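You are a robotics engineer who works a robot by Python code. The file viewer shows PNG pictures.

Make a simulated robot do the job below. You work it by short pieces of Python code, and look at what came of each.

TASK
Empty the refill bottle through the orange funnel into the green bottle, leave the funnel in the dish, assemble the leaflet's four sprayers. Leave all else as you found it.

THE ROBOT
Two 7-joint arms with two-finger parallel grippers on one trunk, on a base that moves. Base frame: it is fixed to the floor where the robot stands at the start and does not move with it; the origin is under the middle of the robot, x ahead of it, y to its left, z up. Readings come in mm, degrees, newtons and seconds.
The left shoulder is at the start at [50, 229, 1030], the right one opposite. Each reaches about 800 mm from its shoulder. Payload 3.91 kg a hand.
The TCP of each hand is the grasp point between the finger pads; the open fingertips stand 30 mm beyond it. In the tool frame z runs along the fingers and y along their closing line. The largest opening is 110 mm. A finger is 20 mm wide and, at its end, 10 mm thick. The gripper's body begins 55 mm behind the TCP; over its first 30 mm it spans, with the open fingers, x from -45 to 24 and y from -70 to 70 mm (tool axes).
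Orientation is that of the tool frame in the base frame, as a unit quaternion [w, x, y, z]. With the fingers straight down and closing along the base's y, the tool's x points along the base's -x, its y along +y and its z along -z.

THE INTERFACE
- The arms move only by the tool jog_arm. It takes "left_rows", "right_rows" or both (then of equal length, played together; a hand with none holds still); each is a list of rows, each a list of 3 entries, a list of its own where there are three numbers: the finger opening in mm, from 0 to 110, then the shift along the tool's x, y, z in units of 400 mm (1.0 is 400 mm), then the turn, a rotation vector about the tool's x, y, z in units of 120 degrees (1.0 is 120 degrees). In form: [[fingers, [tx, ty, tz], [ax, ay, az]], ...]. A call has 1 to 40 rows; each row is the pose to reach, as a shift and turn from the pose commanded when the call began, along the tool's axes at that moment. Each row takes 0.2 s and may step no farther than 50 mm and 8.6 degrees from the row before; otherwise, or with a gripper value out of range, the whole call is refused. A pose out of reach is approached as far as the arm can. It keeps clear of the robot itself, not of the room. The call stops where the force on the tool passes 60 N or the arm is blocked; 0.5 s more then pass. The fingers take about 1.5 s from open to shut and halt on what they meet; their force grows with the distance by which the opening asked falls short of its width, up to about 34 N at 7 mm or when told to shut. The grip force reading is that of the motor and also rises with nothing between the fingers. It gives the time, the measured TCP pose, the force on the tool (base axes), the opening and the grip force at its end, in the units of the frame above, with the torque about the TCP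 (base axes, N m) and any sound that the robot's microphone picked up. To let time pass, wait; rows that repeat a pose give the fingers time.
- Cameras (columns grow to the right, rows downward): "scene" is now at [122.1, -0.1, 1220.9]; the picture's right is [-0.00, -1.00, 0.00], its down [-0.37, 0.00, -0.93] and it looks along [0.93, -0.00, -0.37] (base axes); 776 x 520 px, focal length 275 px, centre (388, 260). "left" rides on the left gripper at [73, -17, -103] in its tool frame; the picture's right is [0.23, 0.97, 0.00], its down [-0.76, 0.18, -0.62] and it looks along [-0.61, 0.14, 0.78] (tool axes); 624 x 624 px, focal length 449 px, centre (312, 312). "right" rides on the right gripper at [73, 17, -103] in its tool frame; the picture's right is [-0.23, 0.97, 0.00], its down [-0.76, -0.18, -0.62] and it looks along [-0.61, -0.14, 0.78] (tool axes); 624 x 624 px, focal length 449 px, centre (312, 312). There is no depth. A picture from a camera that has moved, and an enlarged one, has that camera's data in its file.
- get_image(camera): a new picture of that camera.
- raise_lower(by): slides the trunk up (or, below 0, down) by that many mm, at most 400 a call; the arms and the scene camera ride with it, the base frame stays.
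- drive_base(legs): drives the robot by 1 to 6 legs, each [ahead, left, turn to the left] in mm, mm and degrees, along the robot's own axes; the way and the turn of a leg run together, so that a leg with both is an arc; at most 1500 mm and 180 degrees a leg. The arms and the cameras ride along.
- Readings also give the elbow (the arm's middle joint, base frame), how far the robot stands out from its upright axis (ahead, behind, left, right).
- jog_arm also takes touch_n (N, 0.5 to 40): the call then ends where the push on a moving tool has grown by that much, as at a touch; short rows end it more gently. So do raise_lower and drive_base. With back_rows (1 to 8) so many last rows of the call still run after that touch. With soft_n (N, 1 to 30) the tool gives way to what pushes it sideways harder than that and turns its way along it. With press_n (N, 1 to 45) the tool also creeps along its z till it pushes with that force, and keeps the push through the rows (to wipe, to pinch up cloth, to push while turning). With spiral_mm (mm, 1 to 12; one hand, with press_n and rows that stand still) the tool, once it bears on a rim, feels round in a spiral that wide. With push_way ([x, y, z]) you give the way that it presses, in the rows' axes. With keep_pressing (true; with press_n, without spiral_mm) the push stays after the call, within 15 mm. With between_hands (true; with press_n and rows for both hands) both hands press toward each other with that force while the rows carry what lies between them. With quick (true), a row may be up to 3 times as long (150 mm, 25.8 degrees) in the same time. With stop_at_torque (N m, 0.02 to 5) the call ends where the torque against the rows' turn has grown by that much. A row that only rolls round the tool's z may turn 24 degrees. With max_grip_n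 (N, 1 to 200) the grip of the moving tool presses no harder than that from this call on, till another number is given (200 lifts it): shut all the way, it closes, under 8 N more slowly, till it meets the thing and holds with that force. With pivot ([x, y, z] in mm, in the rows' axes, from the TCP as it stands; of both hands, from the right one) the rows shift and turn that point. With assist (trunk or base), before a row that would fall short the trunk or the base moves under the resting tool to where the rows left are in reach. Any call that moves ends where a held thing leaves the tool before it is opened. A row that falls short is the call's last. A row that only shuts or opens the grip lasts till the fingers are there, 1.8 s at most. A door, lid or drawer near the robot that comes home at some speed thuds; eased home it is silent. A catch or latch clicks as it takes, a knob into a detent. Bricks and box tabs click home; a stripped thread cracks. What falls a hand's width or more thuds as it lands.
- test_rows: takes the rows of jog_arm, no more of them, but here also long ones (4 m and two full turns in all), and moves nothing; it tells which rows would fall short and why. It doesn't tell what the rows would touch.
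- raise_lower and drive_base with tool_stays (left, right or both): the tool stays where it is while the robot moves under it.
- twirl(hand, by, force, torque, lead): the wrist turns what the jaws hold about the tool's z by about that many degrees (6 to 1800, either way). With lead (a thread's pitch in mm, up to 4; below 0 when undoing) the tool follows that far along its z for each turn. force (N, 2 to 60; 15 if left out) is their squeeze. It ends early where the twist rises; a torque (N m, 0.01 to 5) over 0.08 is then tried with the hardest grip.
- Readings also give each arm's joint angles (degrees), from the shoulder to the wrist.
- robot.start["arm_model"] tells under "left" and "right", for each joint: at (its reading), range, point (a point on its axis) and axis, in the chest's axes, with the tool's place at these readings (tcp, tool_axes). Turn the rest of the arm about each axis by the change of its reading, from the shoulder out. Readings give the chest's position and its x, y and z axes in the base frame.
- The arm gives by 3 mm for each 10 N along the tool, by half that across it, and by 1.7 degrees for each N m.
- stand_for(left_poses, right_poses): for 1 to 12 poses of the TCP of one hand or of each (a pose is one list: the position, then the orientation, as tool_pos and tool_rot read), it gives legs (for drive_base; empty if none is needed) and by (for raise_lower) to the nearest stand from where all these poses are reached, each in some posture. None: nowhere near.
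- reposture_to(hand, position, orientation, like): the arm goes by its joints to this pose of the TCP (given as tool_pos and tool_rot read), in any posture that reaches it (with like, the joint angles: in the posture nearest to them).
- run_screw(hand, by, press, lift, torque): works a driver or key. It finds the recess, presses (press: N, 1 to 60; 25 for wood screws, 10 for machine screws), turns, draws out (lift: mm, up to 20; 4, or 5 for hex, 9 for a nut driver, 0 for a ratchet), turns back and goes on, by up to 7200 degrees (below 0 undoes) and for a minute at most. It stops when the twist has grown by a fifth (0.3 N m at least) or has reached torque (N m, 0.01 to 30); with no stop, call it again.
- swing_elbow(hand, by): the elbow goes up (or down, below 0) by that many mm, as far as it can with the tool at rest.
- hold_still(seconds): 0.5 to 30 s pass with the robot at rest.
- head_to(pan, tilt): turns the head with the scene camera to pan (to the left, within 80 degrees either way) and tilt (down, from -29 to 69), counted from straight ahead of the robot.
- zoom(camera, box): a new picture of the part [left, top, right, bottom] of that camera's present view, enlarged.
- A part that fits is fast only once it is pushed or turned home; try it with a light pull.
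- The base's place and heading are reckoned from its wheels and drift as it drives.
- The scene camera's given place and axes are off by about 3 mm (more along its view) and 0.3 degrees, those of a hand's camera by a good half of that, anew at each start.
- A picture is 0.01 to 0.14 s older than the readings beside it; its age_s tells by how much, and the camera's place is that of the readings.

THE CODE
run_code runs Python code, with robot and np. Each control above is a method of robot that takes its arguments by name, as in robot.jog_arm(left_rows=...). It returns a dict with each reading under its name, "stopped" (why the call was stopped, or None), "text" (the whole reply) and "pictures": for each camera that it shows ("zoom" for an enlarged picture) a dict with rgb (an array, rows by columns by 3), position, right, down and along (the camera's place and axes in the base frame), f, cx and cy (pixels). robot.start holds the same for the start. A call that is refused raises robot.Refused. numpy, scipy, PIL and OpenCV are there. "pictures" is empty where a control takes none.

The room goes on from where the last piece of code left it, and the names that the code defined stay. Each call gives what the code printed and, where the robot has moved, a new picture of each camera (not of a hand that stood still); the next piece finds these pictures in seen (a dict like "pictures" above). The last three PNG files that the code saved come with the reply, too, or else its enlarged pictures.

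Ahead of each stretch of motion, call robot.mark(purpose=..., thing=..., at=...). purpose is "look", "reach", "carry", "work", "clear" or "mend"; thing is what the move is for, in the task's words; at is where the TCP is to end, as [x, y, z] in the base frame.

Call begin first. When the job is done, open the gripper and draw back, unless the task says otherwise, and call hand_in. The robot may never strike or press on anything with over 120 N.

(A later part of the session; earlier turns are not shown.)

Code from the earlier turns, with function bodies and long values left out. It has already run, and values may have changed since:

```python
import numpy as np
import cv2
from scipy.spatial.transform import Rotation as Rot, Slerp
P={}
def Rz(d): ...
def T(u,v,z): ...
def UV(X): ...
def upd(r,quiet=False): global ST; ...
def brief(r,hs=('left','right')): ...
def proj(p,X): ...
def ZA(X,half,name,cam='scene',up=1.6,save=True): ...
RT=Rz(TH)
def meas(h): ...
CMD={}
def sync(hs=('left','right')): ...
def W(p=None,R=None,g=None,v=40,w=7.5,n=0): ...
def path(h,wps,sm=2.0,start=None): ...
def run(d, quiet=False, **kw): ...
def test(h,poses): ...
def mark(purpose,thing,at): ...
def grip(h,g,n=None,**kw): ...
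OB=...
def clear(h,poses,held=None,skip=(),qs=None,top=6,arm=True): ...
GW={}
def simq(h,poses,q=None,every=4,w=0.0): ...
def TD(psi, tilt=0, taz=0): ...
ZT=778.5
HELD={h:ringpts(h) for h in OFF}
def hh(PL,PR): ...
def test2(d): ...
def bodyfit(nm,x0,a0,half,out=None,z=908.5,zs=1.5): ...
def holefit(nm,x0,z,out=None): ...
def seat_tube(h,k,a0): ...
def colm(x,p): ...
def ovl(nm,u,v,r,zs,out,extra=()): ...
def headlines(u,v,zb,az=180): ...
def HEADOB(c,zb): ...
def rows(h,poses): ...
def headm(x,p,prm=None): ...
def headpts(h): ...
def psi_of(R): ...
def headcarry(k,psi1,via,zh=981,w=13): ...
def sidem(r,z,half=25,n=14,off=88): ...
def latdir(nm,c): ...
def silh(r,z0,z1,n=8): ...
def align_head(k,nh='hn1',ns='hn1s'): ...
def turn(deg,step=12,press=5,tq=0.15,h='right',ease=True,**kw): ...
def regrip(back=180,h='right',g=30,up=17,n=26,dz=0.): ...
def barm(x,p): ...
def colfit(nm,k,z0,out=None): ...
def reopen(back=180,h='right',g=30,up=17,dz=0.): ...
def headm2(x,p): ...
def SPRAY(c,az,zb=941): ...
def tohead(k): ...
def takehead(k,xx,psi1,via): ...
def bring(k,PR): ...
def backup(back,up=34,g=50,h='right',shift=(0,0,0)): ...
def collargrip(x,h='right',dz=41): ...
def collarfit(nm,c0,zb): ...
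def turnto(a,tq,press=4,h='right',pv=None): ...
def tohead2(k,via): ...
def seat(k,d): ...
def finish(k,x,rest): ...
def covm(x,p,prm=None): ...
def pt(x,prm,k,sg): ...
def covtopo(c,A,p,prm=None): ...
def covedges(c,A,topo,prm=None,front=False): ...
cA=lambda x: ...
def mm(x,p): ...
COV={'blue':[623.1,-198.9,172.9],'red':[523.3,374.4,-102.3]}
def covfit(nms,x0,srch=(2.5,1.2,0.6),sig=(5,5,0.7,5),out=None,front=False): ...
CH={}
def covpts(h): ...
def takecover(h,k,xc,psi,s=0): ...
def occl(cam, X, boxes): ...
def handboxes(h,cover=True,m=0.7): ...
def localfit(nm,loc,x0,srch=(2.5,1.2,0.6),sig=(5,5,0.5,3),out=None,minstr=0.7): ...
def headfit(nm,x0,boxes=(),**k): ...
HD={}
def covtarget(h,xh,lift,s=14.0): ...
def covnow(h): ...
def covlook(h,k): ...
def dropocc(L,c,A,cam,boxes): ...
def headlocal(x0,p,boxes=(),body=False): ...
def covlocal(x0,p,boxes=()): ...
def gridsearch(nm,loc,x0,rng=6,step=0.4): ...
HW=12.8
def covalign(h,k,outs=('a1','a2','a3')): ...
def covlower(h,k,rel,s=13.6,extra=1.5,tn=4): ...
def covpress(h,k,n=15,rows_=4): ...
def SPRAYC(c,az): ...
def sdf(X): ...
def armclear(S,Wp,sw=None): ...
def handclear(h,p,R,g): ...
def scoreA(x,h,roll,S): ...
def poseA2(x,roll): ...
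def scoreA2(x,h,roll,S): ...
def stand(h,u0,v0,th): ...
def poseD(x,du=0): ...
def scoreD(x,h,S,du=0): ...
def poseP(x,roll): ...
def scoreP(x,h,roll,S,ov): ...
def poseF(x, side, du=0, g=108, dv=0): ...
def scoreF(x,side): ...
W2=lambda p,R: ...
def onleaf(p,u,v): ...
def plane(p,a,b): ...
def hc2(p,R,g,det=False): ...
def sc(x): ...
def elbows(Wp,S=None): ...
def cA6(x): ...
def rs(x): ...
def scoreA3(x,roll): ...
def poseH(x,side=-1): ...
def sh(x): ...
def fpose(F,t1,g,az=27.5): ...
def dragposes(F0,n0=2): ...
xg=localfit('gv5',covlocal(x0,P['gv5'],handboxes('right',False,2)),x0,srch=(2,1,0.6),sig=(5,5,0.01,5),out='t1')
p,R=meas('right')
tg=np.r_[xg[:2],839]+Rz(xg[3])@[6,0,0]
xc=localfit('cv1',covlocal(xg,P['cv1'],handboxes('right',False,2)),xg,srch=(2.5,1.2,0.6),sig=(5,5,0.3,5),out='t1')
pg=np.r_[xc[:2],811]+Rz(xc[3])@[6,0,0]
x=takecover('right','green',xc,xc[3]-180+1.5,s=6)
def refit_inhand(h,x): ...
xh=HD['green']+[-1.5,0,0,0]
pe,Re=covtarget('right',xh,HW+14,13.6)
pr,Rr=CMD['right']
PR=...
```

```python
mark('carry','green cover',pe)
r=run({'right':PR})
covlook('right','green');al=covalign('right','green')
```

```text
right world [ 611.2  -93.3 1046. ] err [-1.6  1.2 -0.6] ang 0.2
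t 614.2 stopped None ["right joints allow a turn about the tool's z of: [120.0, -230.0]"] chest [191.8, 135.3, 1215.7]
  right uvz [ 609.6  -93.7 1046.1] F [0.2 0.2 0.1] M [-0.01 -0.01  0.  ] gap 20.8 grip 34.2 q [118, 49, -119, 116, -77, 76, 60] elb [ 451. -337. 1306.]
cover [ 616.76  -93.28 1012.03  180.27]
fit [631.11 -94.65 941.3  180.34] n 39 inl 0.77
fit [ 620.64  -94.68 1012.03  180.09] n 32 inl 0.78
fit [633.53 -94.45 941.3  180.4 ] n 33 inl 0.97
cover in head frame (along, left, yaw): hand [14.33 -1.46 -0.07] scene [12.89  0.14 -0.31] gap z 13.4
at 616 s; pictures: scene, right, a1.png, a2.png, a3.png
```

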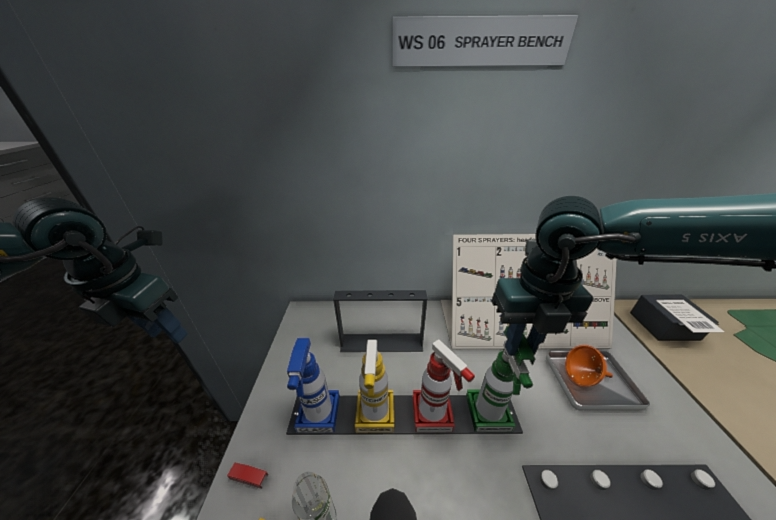

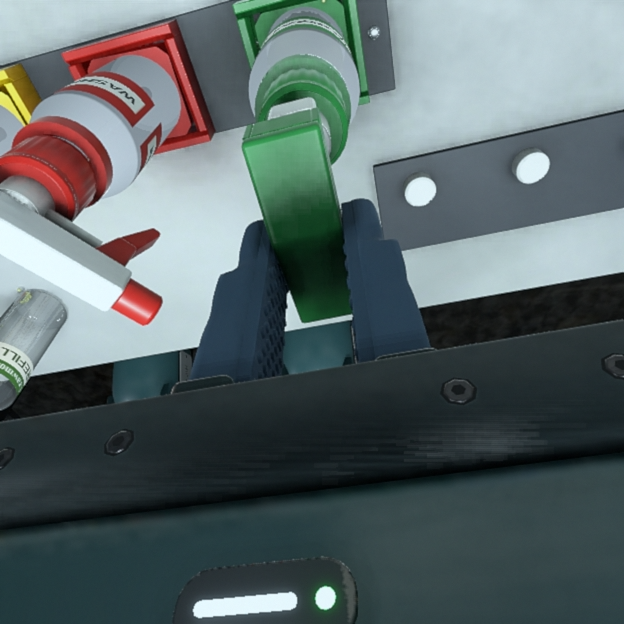

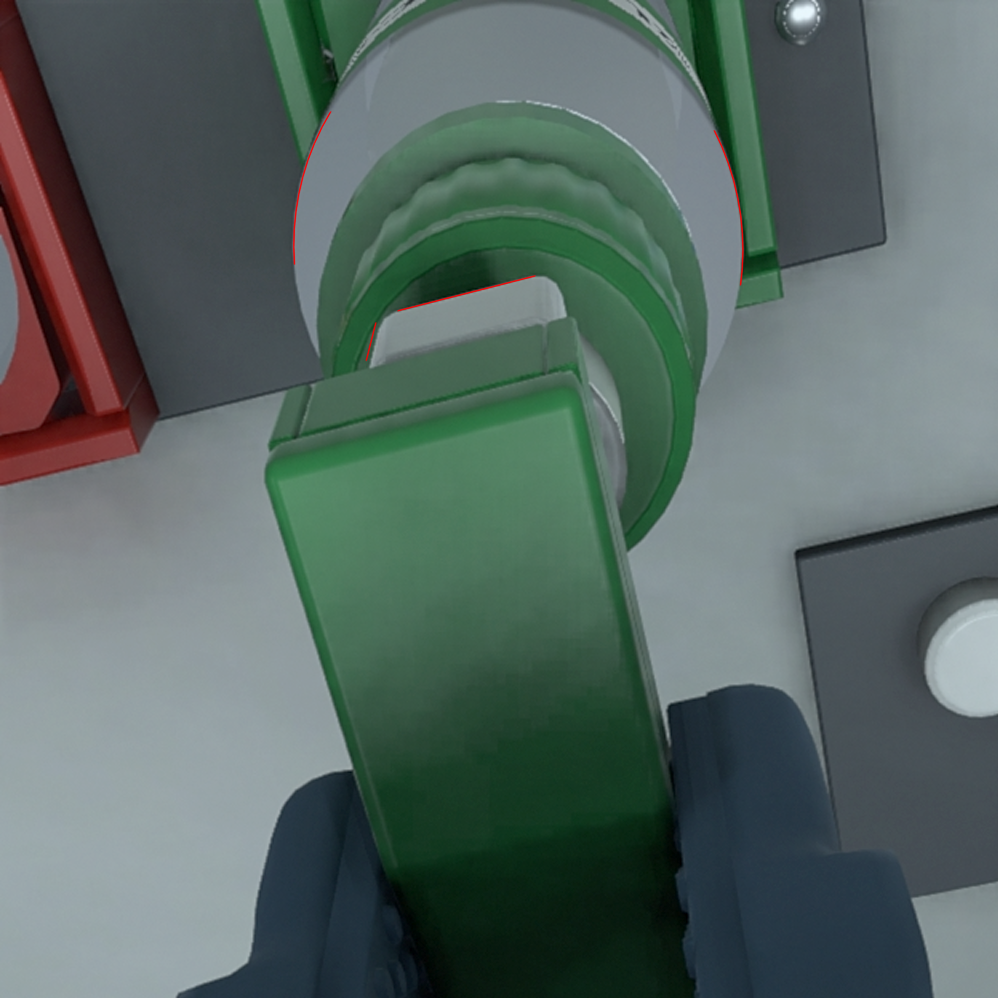

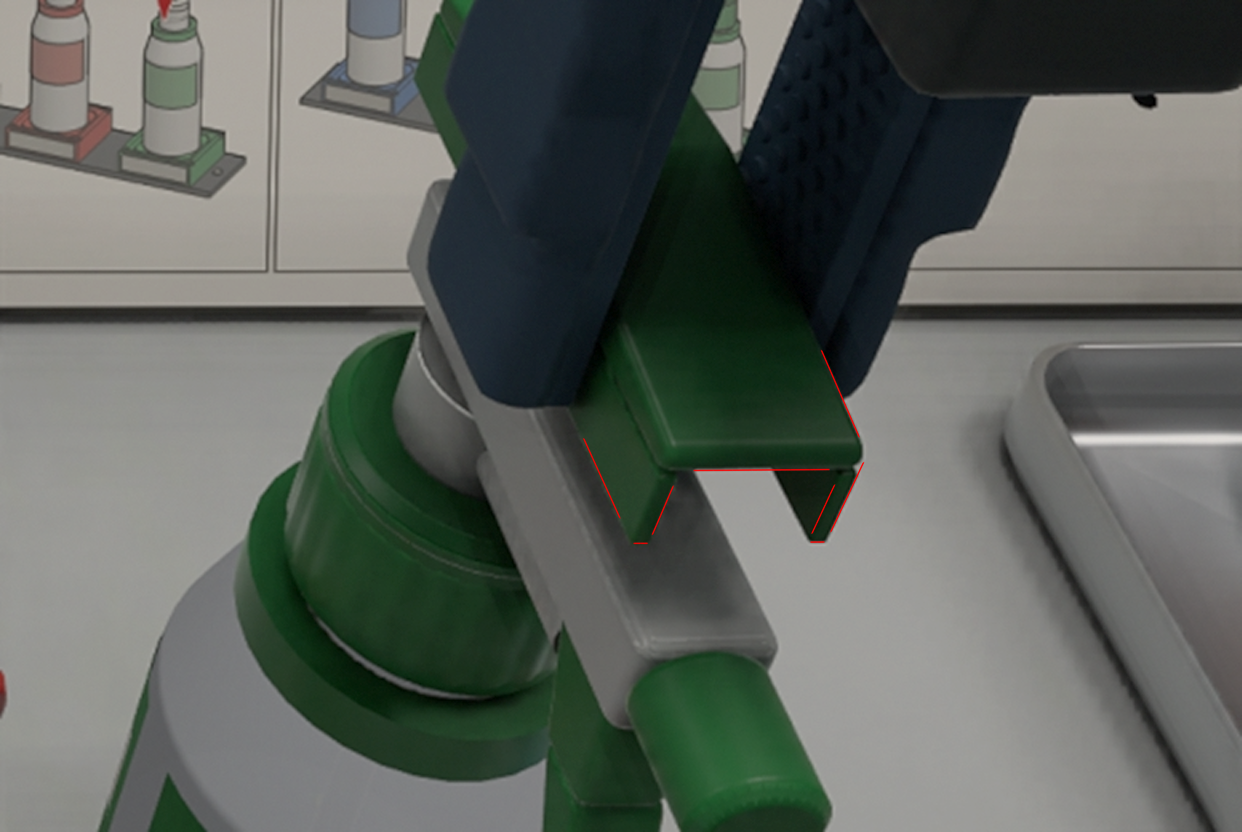

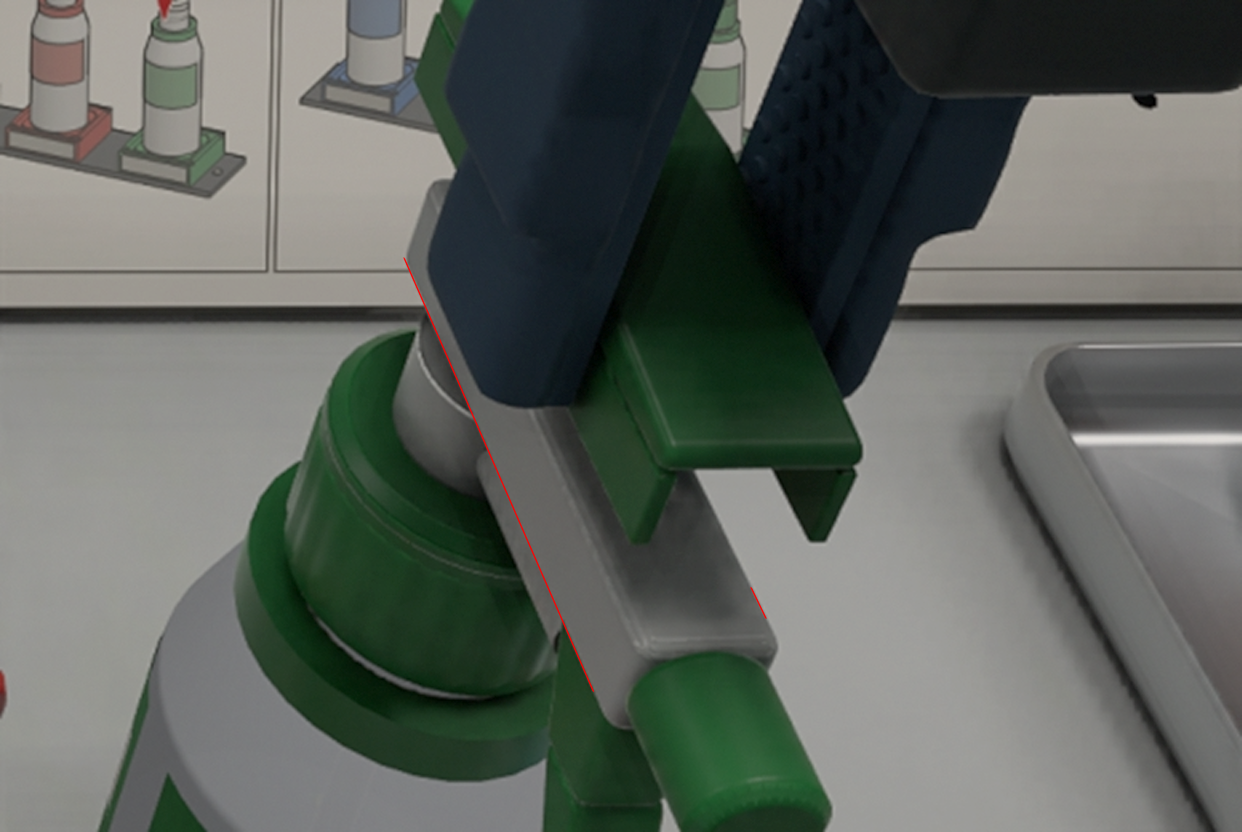

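```python
r=covlower('right','green',[14.1,-0.85,0.9],s=13.5)
```

```text
right world [ 612.   -94.8 1021.1] err [ 0.3 -0.6  2.8] ang 0.3
t 621.8 stopped stopped in row 11 (right hand): the force on the tool changed by as much as was asked; the commanded pose now lies on the row's line, as far along as the tool got ["right joints allow a turn about the tool's z of: [110.0, -230.0]", 'heard: snap', "stopped in row 11 (right hand): the force on the tool changed by as much as was asked; the commanded pose now lies on the row's line, as far along as the tool got"] chest [191.9, 135.4, 1215.6]
  right uvz [ 610.9  -95.1 1022.2] F [ 0.3 -0.  -1.3] M [-0.06  0.06 -0.03] gap 20.8 grip 33.7 q [114, 49, -120, 116, -80, 74, 62] elb [ 457. -337. 1294.]
cover [617.45 -94.89 987.03 179.35] above seat 1.2
cover [617.5  -94.89 987.03 179.35]
at 624 s; pictures: scene, right, pl_h.png, pl_s.png
```

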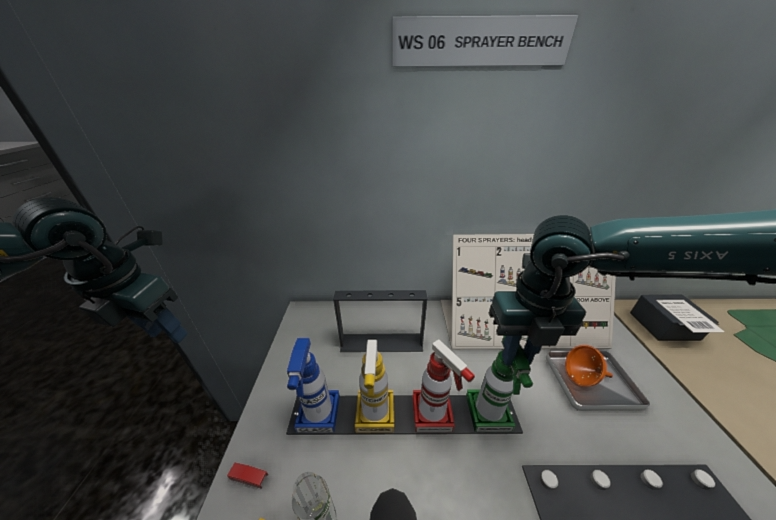

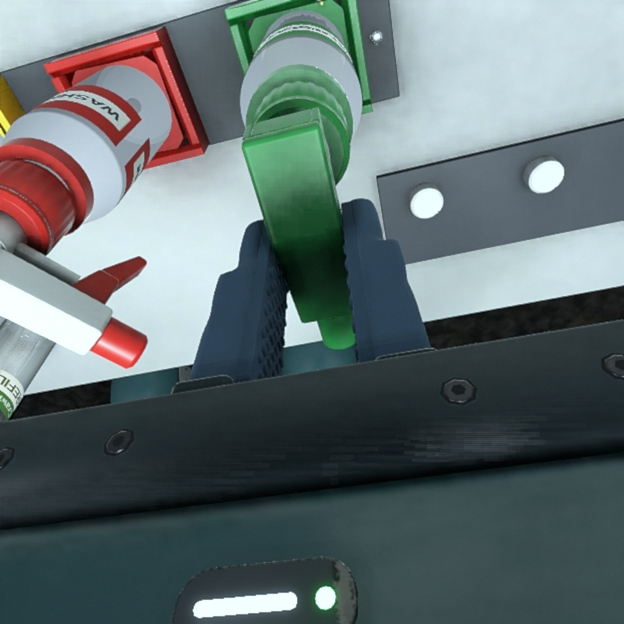

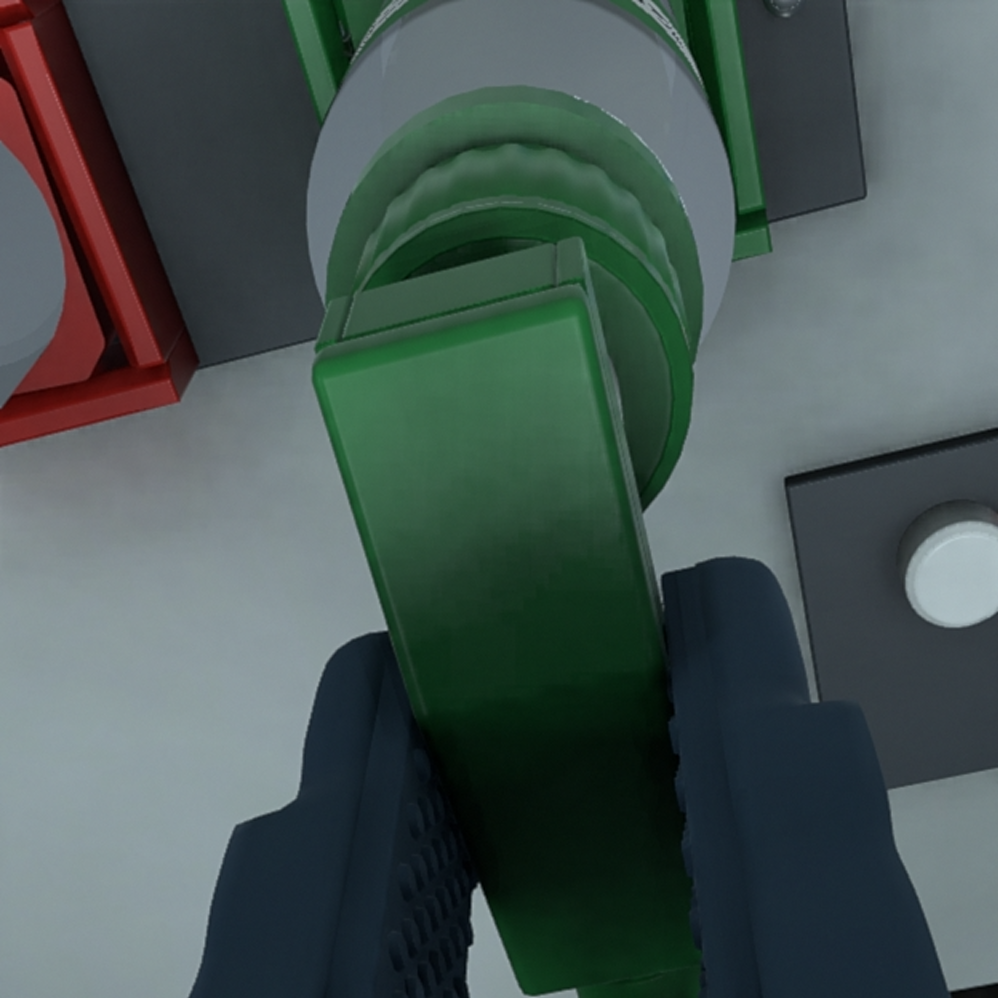

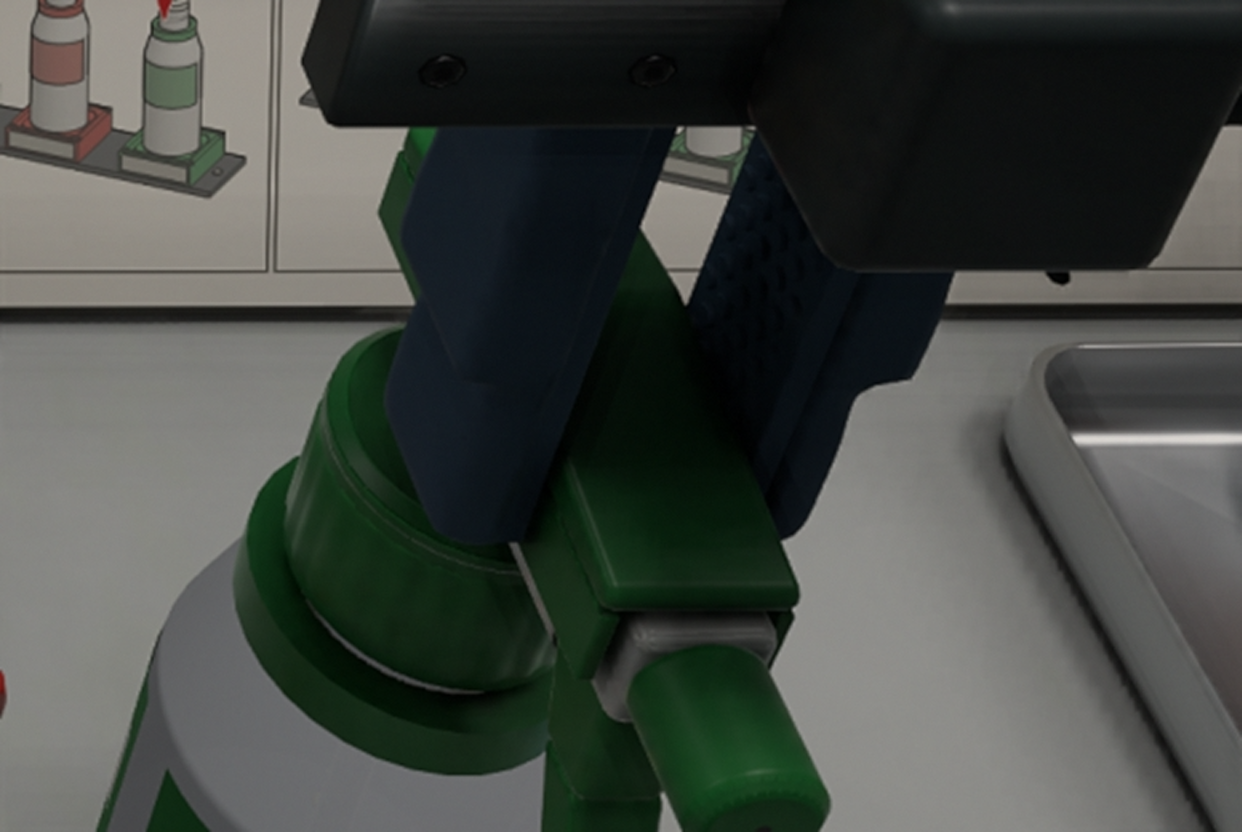

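```python
def shiftpx(a,b,box):
    A=cv2.cvtColor(P[a]['rgb'],cv2.COLOR_RGB2GRAY);B=cv2.cvtColor(P[b]['rgb'],cv2.COLOR_RGB2GRAY);x0,y0,x1,y1=box
    m=cv2.matchTemplate(B[max(0,y0-45):y1+45,x0-45:x1+45],A[y0:y1,x0:x1],cv2.TM_CCOEFF_NORMED);_,mx,_,lc=cv2.minMaxLoc(m);return lc[0]-45,lc[1]-(y0-max(0,y0-45)),round(mx,2)
def pullcheck(h,k,up=3.5):
    c=T(HD[k][0],HD[k][1],860);ZA(c,60,'pull0','scene',save=False);z0=covnow(h)[2]
    mark('work',k+' cover',CMD[h][0]+[0,0,up])
    r=robot.jog_arm(**{h+'_rows':[[0,[0,0,-up/400],[0,0,0]]]});upd(r,True);CMD[h]=meas(h);brief(r,[h])
    ZA(c,60,'pull1','scene');lab=T(HD[k][0]-27,HD[k][1],872);u,v=proj(P['pull0'],lab).astype(int)
    print('hand rose %.1f'%(covnow(h)[2]-z0),'label moved px',shiftpx('pull0','pull1',(u-110,v-50,u+110,v+50)),'expected',(proj(P['pull0'],lab+[0,0,covnow(h)[2]-z0])-proj(P['pull0'],lab)).round(0))
pullcheck('right','green',3)
```

```text
t 626.7 stopped None ["right joints allow a turn about the tool's z of: [110.0, -230.0]"] chest [192.0, 135.4, 1215.6]
  right uvz [ 611.1  -94.4 1024. ] F [-0.2 -0.8 -2.2] M [-0.01  0.13  0.03] gap 20.8 grip 33.8 q [115, 49, -120, 116, -80, 74, 62] elb [ 456. -338. 1296.]
hand rose 3.2 label moved px (6, np.int64(-14), 0.99) expected [  5. -13.]
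at 628 s; pictures: scene, pull1.png
```

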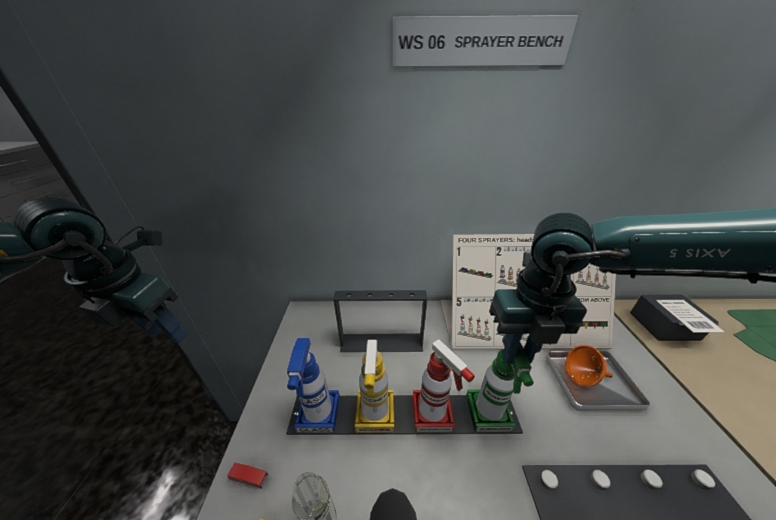

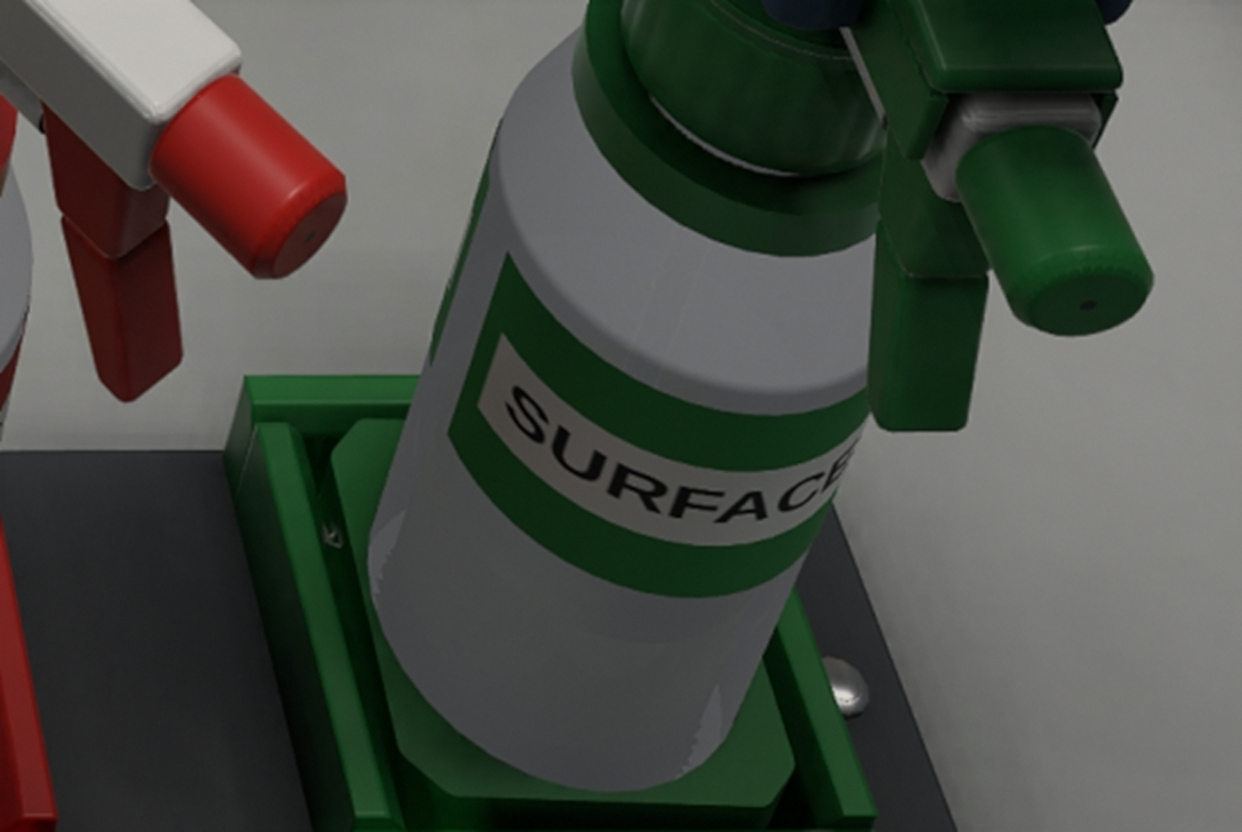

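```python
def setfree(h,k,down=4.6):
    mark('clear',k+' cover',CMD[h][0]+[0,0,50])
    r=robot.jog_arm(**{h+'_rows':[[0,[0,0,down*0.55/400],[0,0,0]],[0,[0,0,down/400],[0,0,0]]]});upd(r,True);CMD[h]=meas(h);brief(r,[h])
    grip(h,37);HELD[h]=None;GW[h]=0;OB[k]=SPRAYC(HD[k][:2],HD[k][3])
setfree('right','green');sync()
pr,Rr=CMD['right'];cr=COV['red']
PR=path('right',[W(pr+[0,0,10],v=10),W(pr+[0,0,56],v=28),W(T(540,-330,1075),R=TD(5),g=50,v=40)],sm=2.5)
PL=path('left',[W(T(560,420,1000),R=TD(35),v=30,w=8),W(T(cr[0],cr[1],900),R=TD(cr[2]+180),v=30,w=8),W(T(cr[0],cr[1],852),g=38,v=22)],sm=2.5)
OB.pop('rcov',None);print(len(PR),len(PL));clear('right',PR[4:]);clear('left',PL);test2({'left':PL,'right':PR});simq('left',PL,w=0.05)
```

```text
t 628.8 stopped None ["right joints allow a turn about the tool's z of: [110.0, -230.0]"] chest [191.6, 135.5, 1215.8]
  right uvz [ 611.3  -93.7 1021.6] F [-2.3  0.3  3.3] M [-0.04  0.13  0.03] gap 20.8 grip 34.0 q [114, 49, -120, 116, -80, 74, 61] elb [ 458. -339. 1292.]
right world [ 612.5  -95.2 1020.4] err [-0.  -2.3 -1.1] ang 0.5
t 629.5 stopped None ["right joints allow a turn about the tool's z of: [110.0, -230.0]"] chest [191.9, 135.4, 1215.6]
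  right uvz [ 611.4  -95.2 1020.5] F [ 0.3 -0.6 -0.4] M [-0.01  0.01  0.  ] gap 36.5 grip 0.0 q [114, 49, -120, 116, -80, 73, 62] elb [ 458. -335. 1295.]
12 17
clear: [(36, 'fing-green', 0), (90, 'fing-red', 0), (121, 'hand-green', 0), (140, 'hand-red', 0), (192, 'fing-funnel', 4), (212, 'fore-green', 0)] q end [ 132.   94. -121.  116.  -87.  101.   18.]
clear: [(43, 'fing-table', 16), (59, 'fing-ycov', 16), (64, 'hand-blue', 13), (72, 'fing-holder', 16), (72, 'hand-refill', 14), (74, 'fore-blue', 16)] q end [  81.   64. -118.  125. -116.   64.  146.]
test2: every row is in reach
0 [ 637.  488. 1050.] [ 102.   77. -100.  109.  -89.   84.   20.] elb [ 349.  640. 1232.] e 0 0
4 [ 595.  450. 1022.] [ 91.  77. -92. 120. -93.  86.  56.] elb [ 350.  641. 1217.] e 0 0
8 [553. 411. 980.] [ 80.  75. -89. 128. -97.  85.  97.] elb [ 357.  638. 1199.] e 0 0
12 [527. 379. 908.] [  65.   70.  -89.  130. -111.   79.  135.] elb [ 372.  628. 1164.] e 0 0
16 [523. 374. 852.] [  53.   66.  -85.  125. -120.   75.  140.] elb [ 373.  619. 1130.] e 0 0
at 631 s; pictures: scene, right
```

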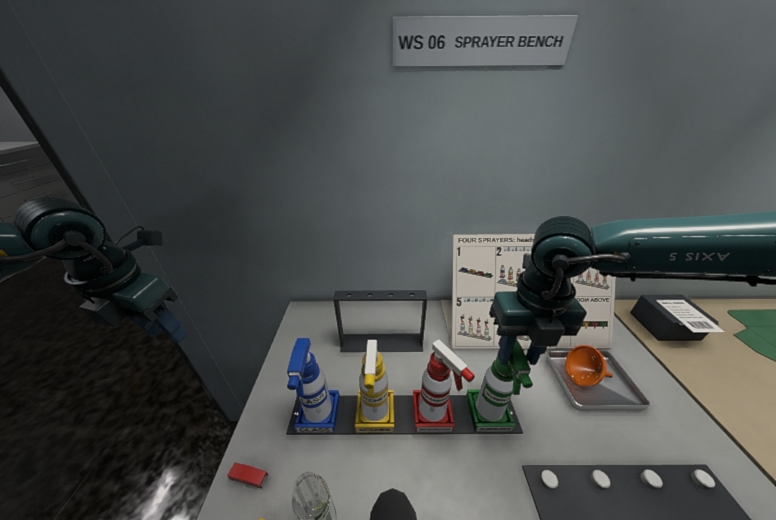

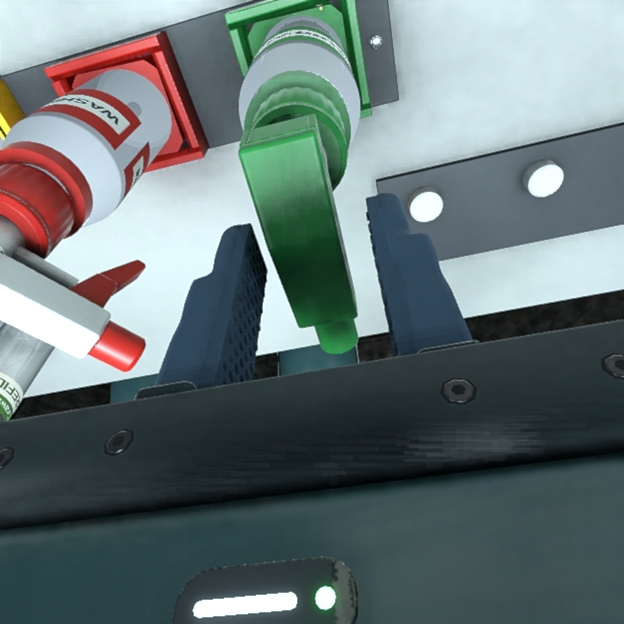

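```python
print([UV(p_).round(0) for p_,_,_ in PR[:5]])
ok=all(np.linalg.norm((p_-PR[0][0])[:2])<3 or p_[2]>1052 for p_,R_,g_ in PR[:7])
if ok:
    mark('reach','red cover',T(cr[0],cr[1],811))
    r=run({'left':PL,'right':PR})
    ZA(T(cr[0],cr[1],788),50,'cv1','left')
    x0=np.array([cr[0],cr[1],ZT,cr[2]]);loc=covlocal(x0,P['cv1'],handboxes('left',False,2));x0=gridsearch('cv1',loc,x0,5)
    xc=localfit('cv1',loc,x0,srch=(1.5,0.8,0.5),sig=(5,5,0.3,5),out='t1')
```

```text
[array([ 612.,  -95., 1022.]), array([ 612.,  -95., 1031.]), array([ 612.,  -96., 1049.]), array([ 609., -105., 1066.]), array([ 602., -128., 1075.])]
left world [523.3 374.8 851.9] err [ 0.   0.4 -0.1] ang 0.2
right world [ 536.9 -328.4 1074.7] err [-3.1  1.6 -0.3] ang 0.4
t 635.0 stopped None ["left joints allow a turn about the tool's z of: [320.0, -30.0]", "right joints allow a turn about the tool's z of: [150.0, -190.0]"] chest [191.9, 135.4, 1215.2]
  left uvz [521.5 374.2 851.4] F [ 1.3 -1.  -0.3] M [ 0.    0.03 -0.01] gap 38.6 grip 0.0 q [80, 64, -116, 125, -116, 64, 145] elb [ 404.  612. 1182.]
  right uvz [ 536.9 -327.8 1074.7] F [ 0.2  0.5 -0.5] M [0. 0. 0.] gap 49.6 grip 0.0 q [127, 94, -116, 116, -87, 101, 18] elb [ 258. -423. 1205.]
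fit [ 521.72  371.51  778.52 -102.25] n 67 inl 0.99
at 636 s; pictures: scene, right, left, cv1.png, t1.png
```

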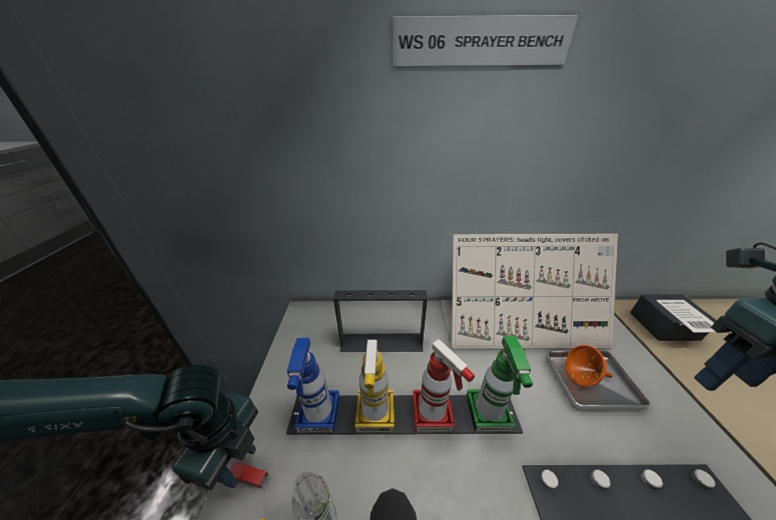

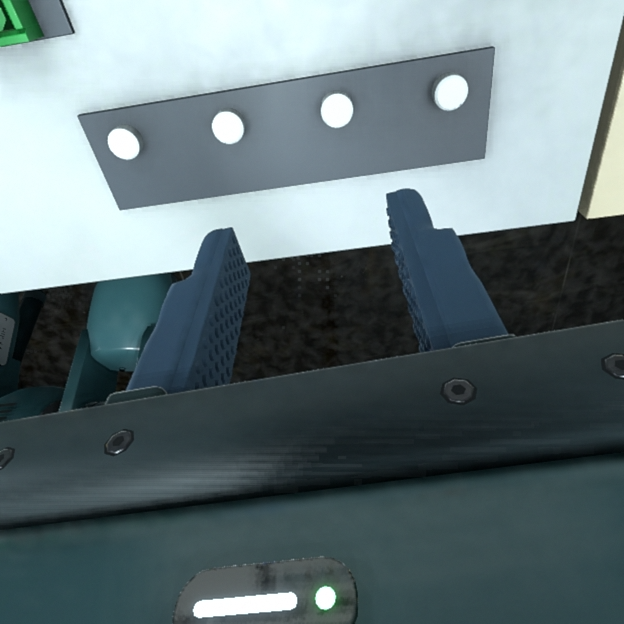

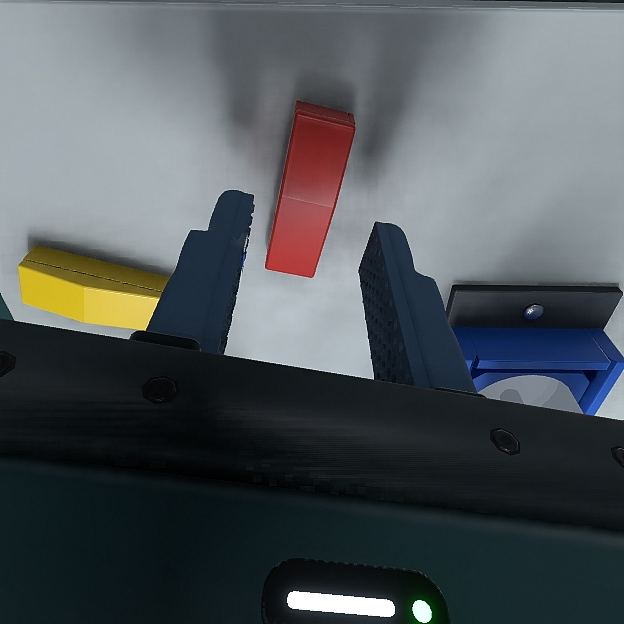

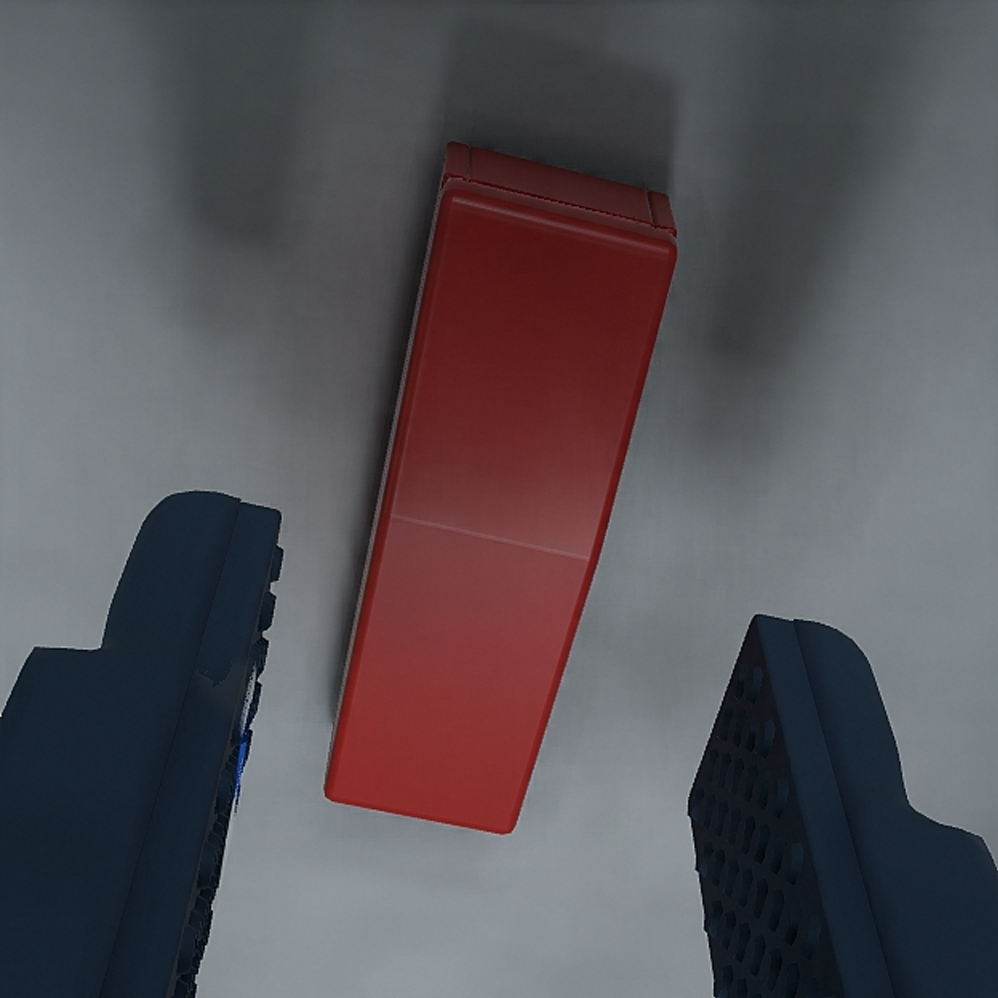

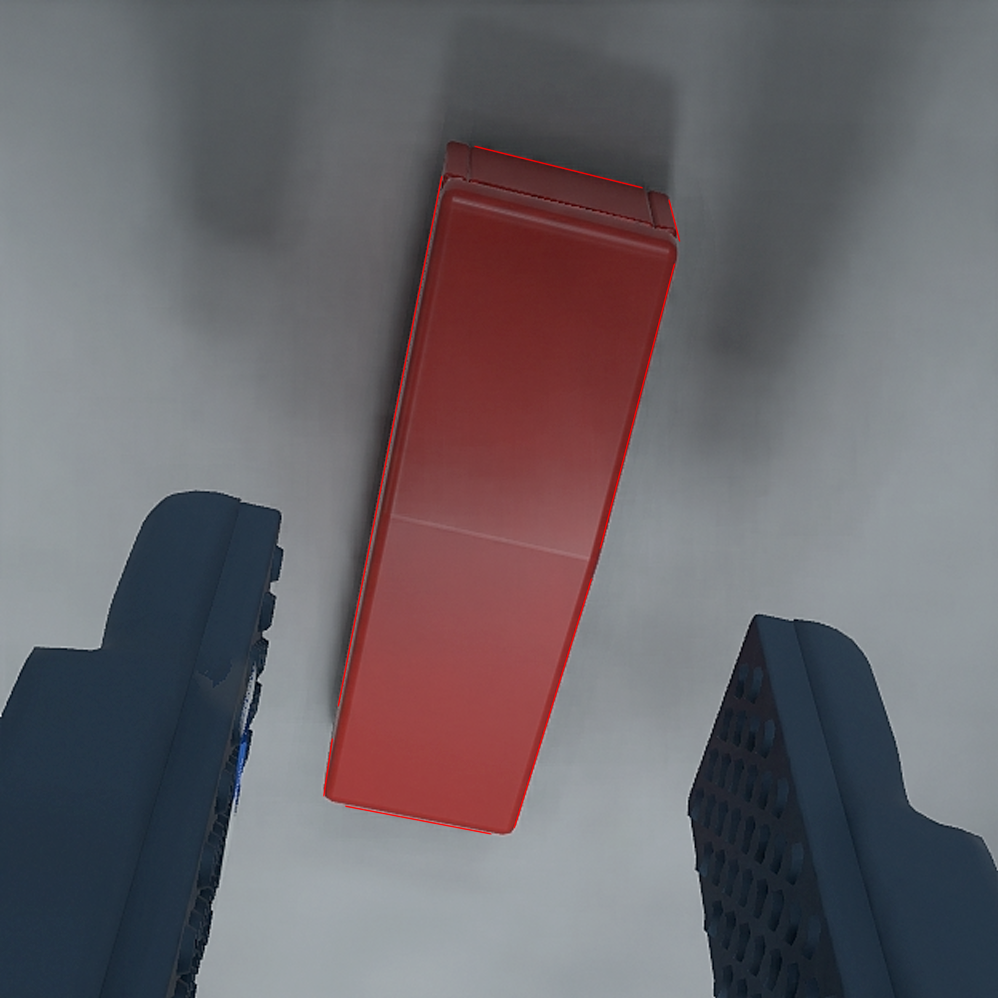

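```python
x=takecover('left','red',xc,xc[3]+180)
if x is not None:
    refit_inhand('left',x)
    HD['red']=headfit('hs_red',HD['red'],sig=(5,5,0.01,3))
    xh=HD['red']+[-2,0,0,0];pe,Re=covtarget('left',xh,HW+14,13.5);pr,Rr=CMD['left']
    PL=path('left',[W(pr+[0,0,14],v=12),W(pr+T(-5,-8,170),v=38),W(T(530,300,1076),v=40),W(T(600,55,1076),R=Re,v=44),W(pe+[0,0,14],v=25),W(pe,v=12)],sm=2.5)
    print(len(PL),UV(pe));clear('left',PL[1:],held=HELD['left'],skip=('table',));test('left',PL);hh(PL[-3:],[(*CMD['right'],50)])
```

```text
left world [522.9 371.4 811.3] err [ 1.1 -0.1  0.3] ang 0.2
t 639.1 stopped None ["left joints allow a turn about the tool's z of: [330.0, -30.0]"] chest [192.1, 137.1, 1216.9]
  left uvz [520.9 370.9 811.7] F [ 1.1 -0.3 -0.6] M [-0.02 -0.01 -0.02] gap 33.9 grip 0.0 q [75, 60, -118, 120, -121, 60, 148] elb [ 418.  601. 1165.]
left world [522.9 371.4 811.4] err [ 0.8 -0.1  0.3] ang 0.1
t 639.8 stopped None ["left joints allow a turn about the tool's z of: [330.0, -30.0]"] chest [192.1, 137.1, 1216.9]
  left uvz [520.9 370.9 811.8] F [0.2 0.3 0.2] M [0.   0.   0.06] gap 20.6 grip 34.7 q [75, 60, -118, 120, -121, 60, 148] elb [ 418.  601. 1165.]
fit [ 522.46  371.19  777.08 -101.96] n 56 inl 0.93
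in hand [-0.36 -0.35 34.36] [-179.83    0.16  179.99]
fit [ 522.42  371.2   777.12 -101.96] n 35 inl 0.97
raw [-0.37 -0.39 34.32] [-179.83    0.16  179.99]
fit [633.55  25.96 941.3  214.96] n 70 inl 1.00
20 [ 620.93   18.06 1046.92]
clear: [(14, 'held-red', 18), (18, 'fing-red', 18), (38, 'held-blue', 9), (41, 'fing-blue', 7), (42, 'held-ycov', 0), (43, 'held-yellow', 12)] q end [ 98.  -2. -95.  81. -82.  86. 118.]
test: every row is in reach
hand-hand [242, 240, 240]
at 644 s; pictures: scene, left, cv2.png, al1.png
```

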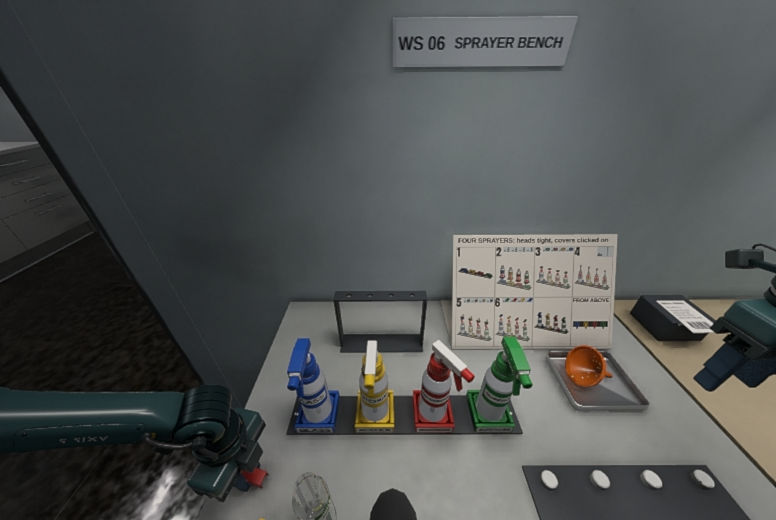

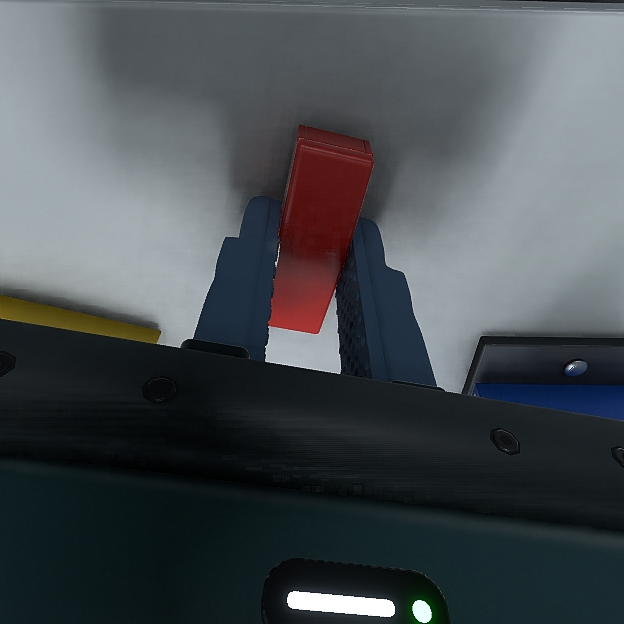

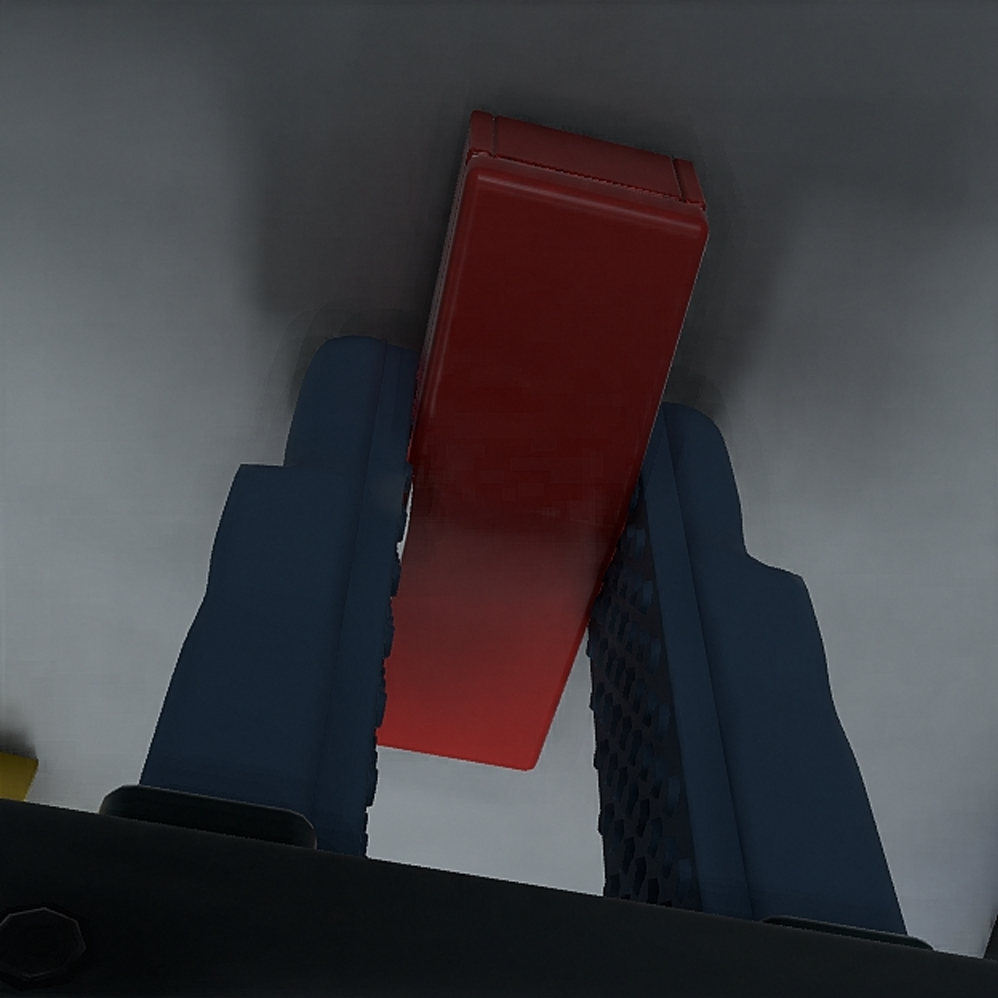

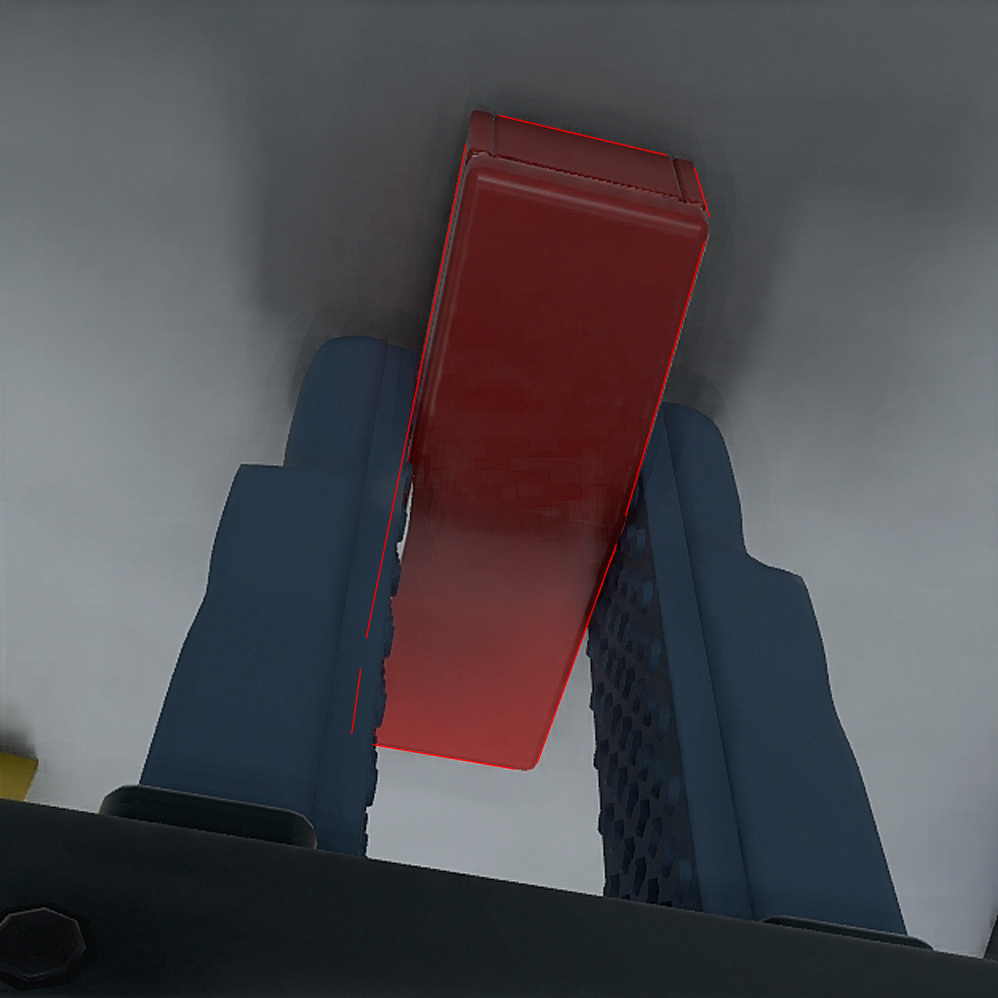

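```python
mark('carry','red cover',pe)
r=run({'left':PL})
covlook('left','red');al=covalign('left','red')
```

```text
left world [ 619.5   17.2 1045.7] err [-1.4 -0.9 -1.2] ang 0.1
t 648.2 stopped None ["left joints allow a turn about the tool's z of: [290.0, -50.0]"] chest [191.0, 136.7, 1215.8]
  left uvz [ 618.6   17.1 1046.5] F [ 0.  -0.6  0. ] M [-0.   -0.02  0.  ] gap 20.7 grip 34.0 q [98, -2, -96, 81, -81, 86, 118] elb [ 563.  312. 1258.]
cover [ 619.     17.45 1011.52  215.08]
fit [630.41  25.92 941.3  214.96] n 39 inl 0.77
fit [ 624.21   17.17 1011.52  215.16] n 35 inl 0.97
fit [633.55  26.   941.3  214.95] n 31 inl 1.00
cover in head frame (along, left, yaw): hand [14.2   0.41  0.12] scene [12.72  1.89  0.21] gap z 12.9
at 651 s; pictures: scene, left, a1.png, a2.png, a3.png
```

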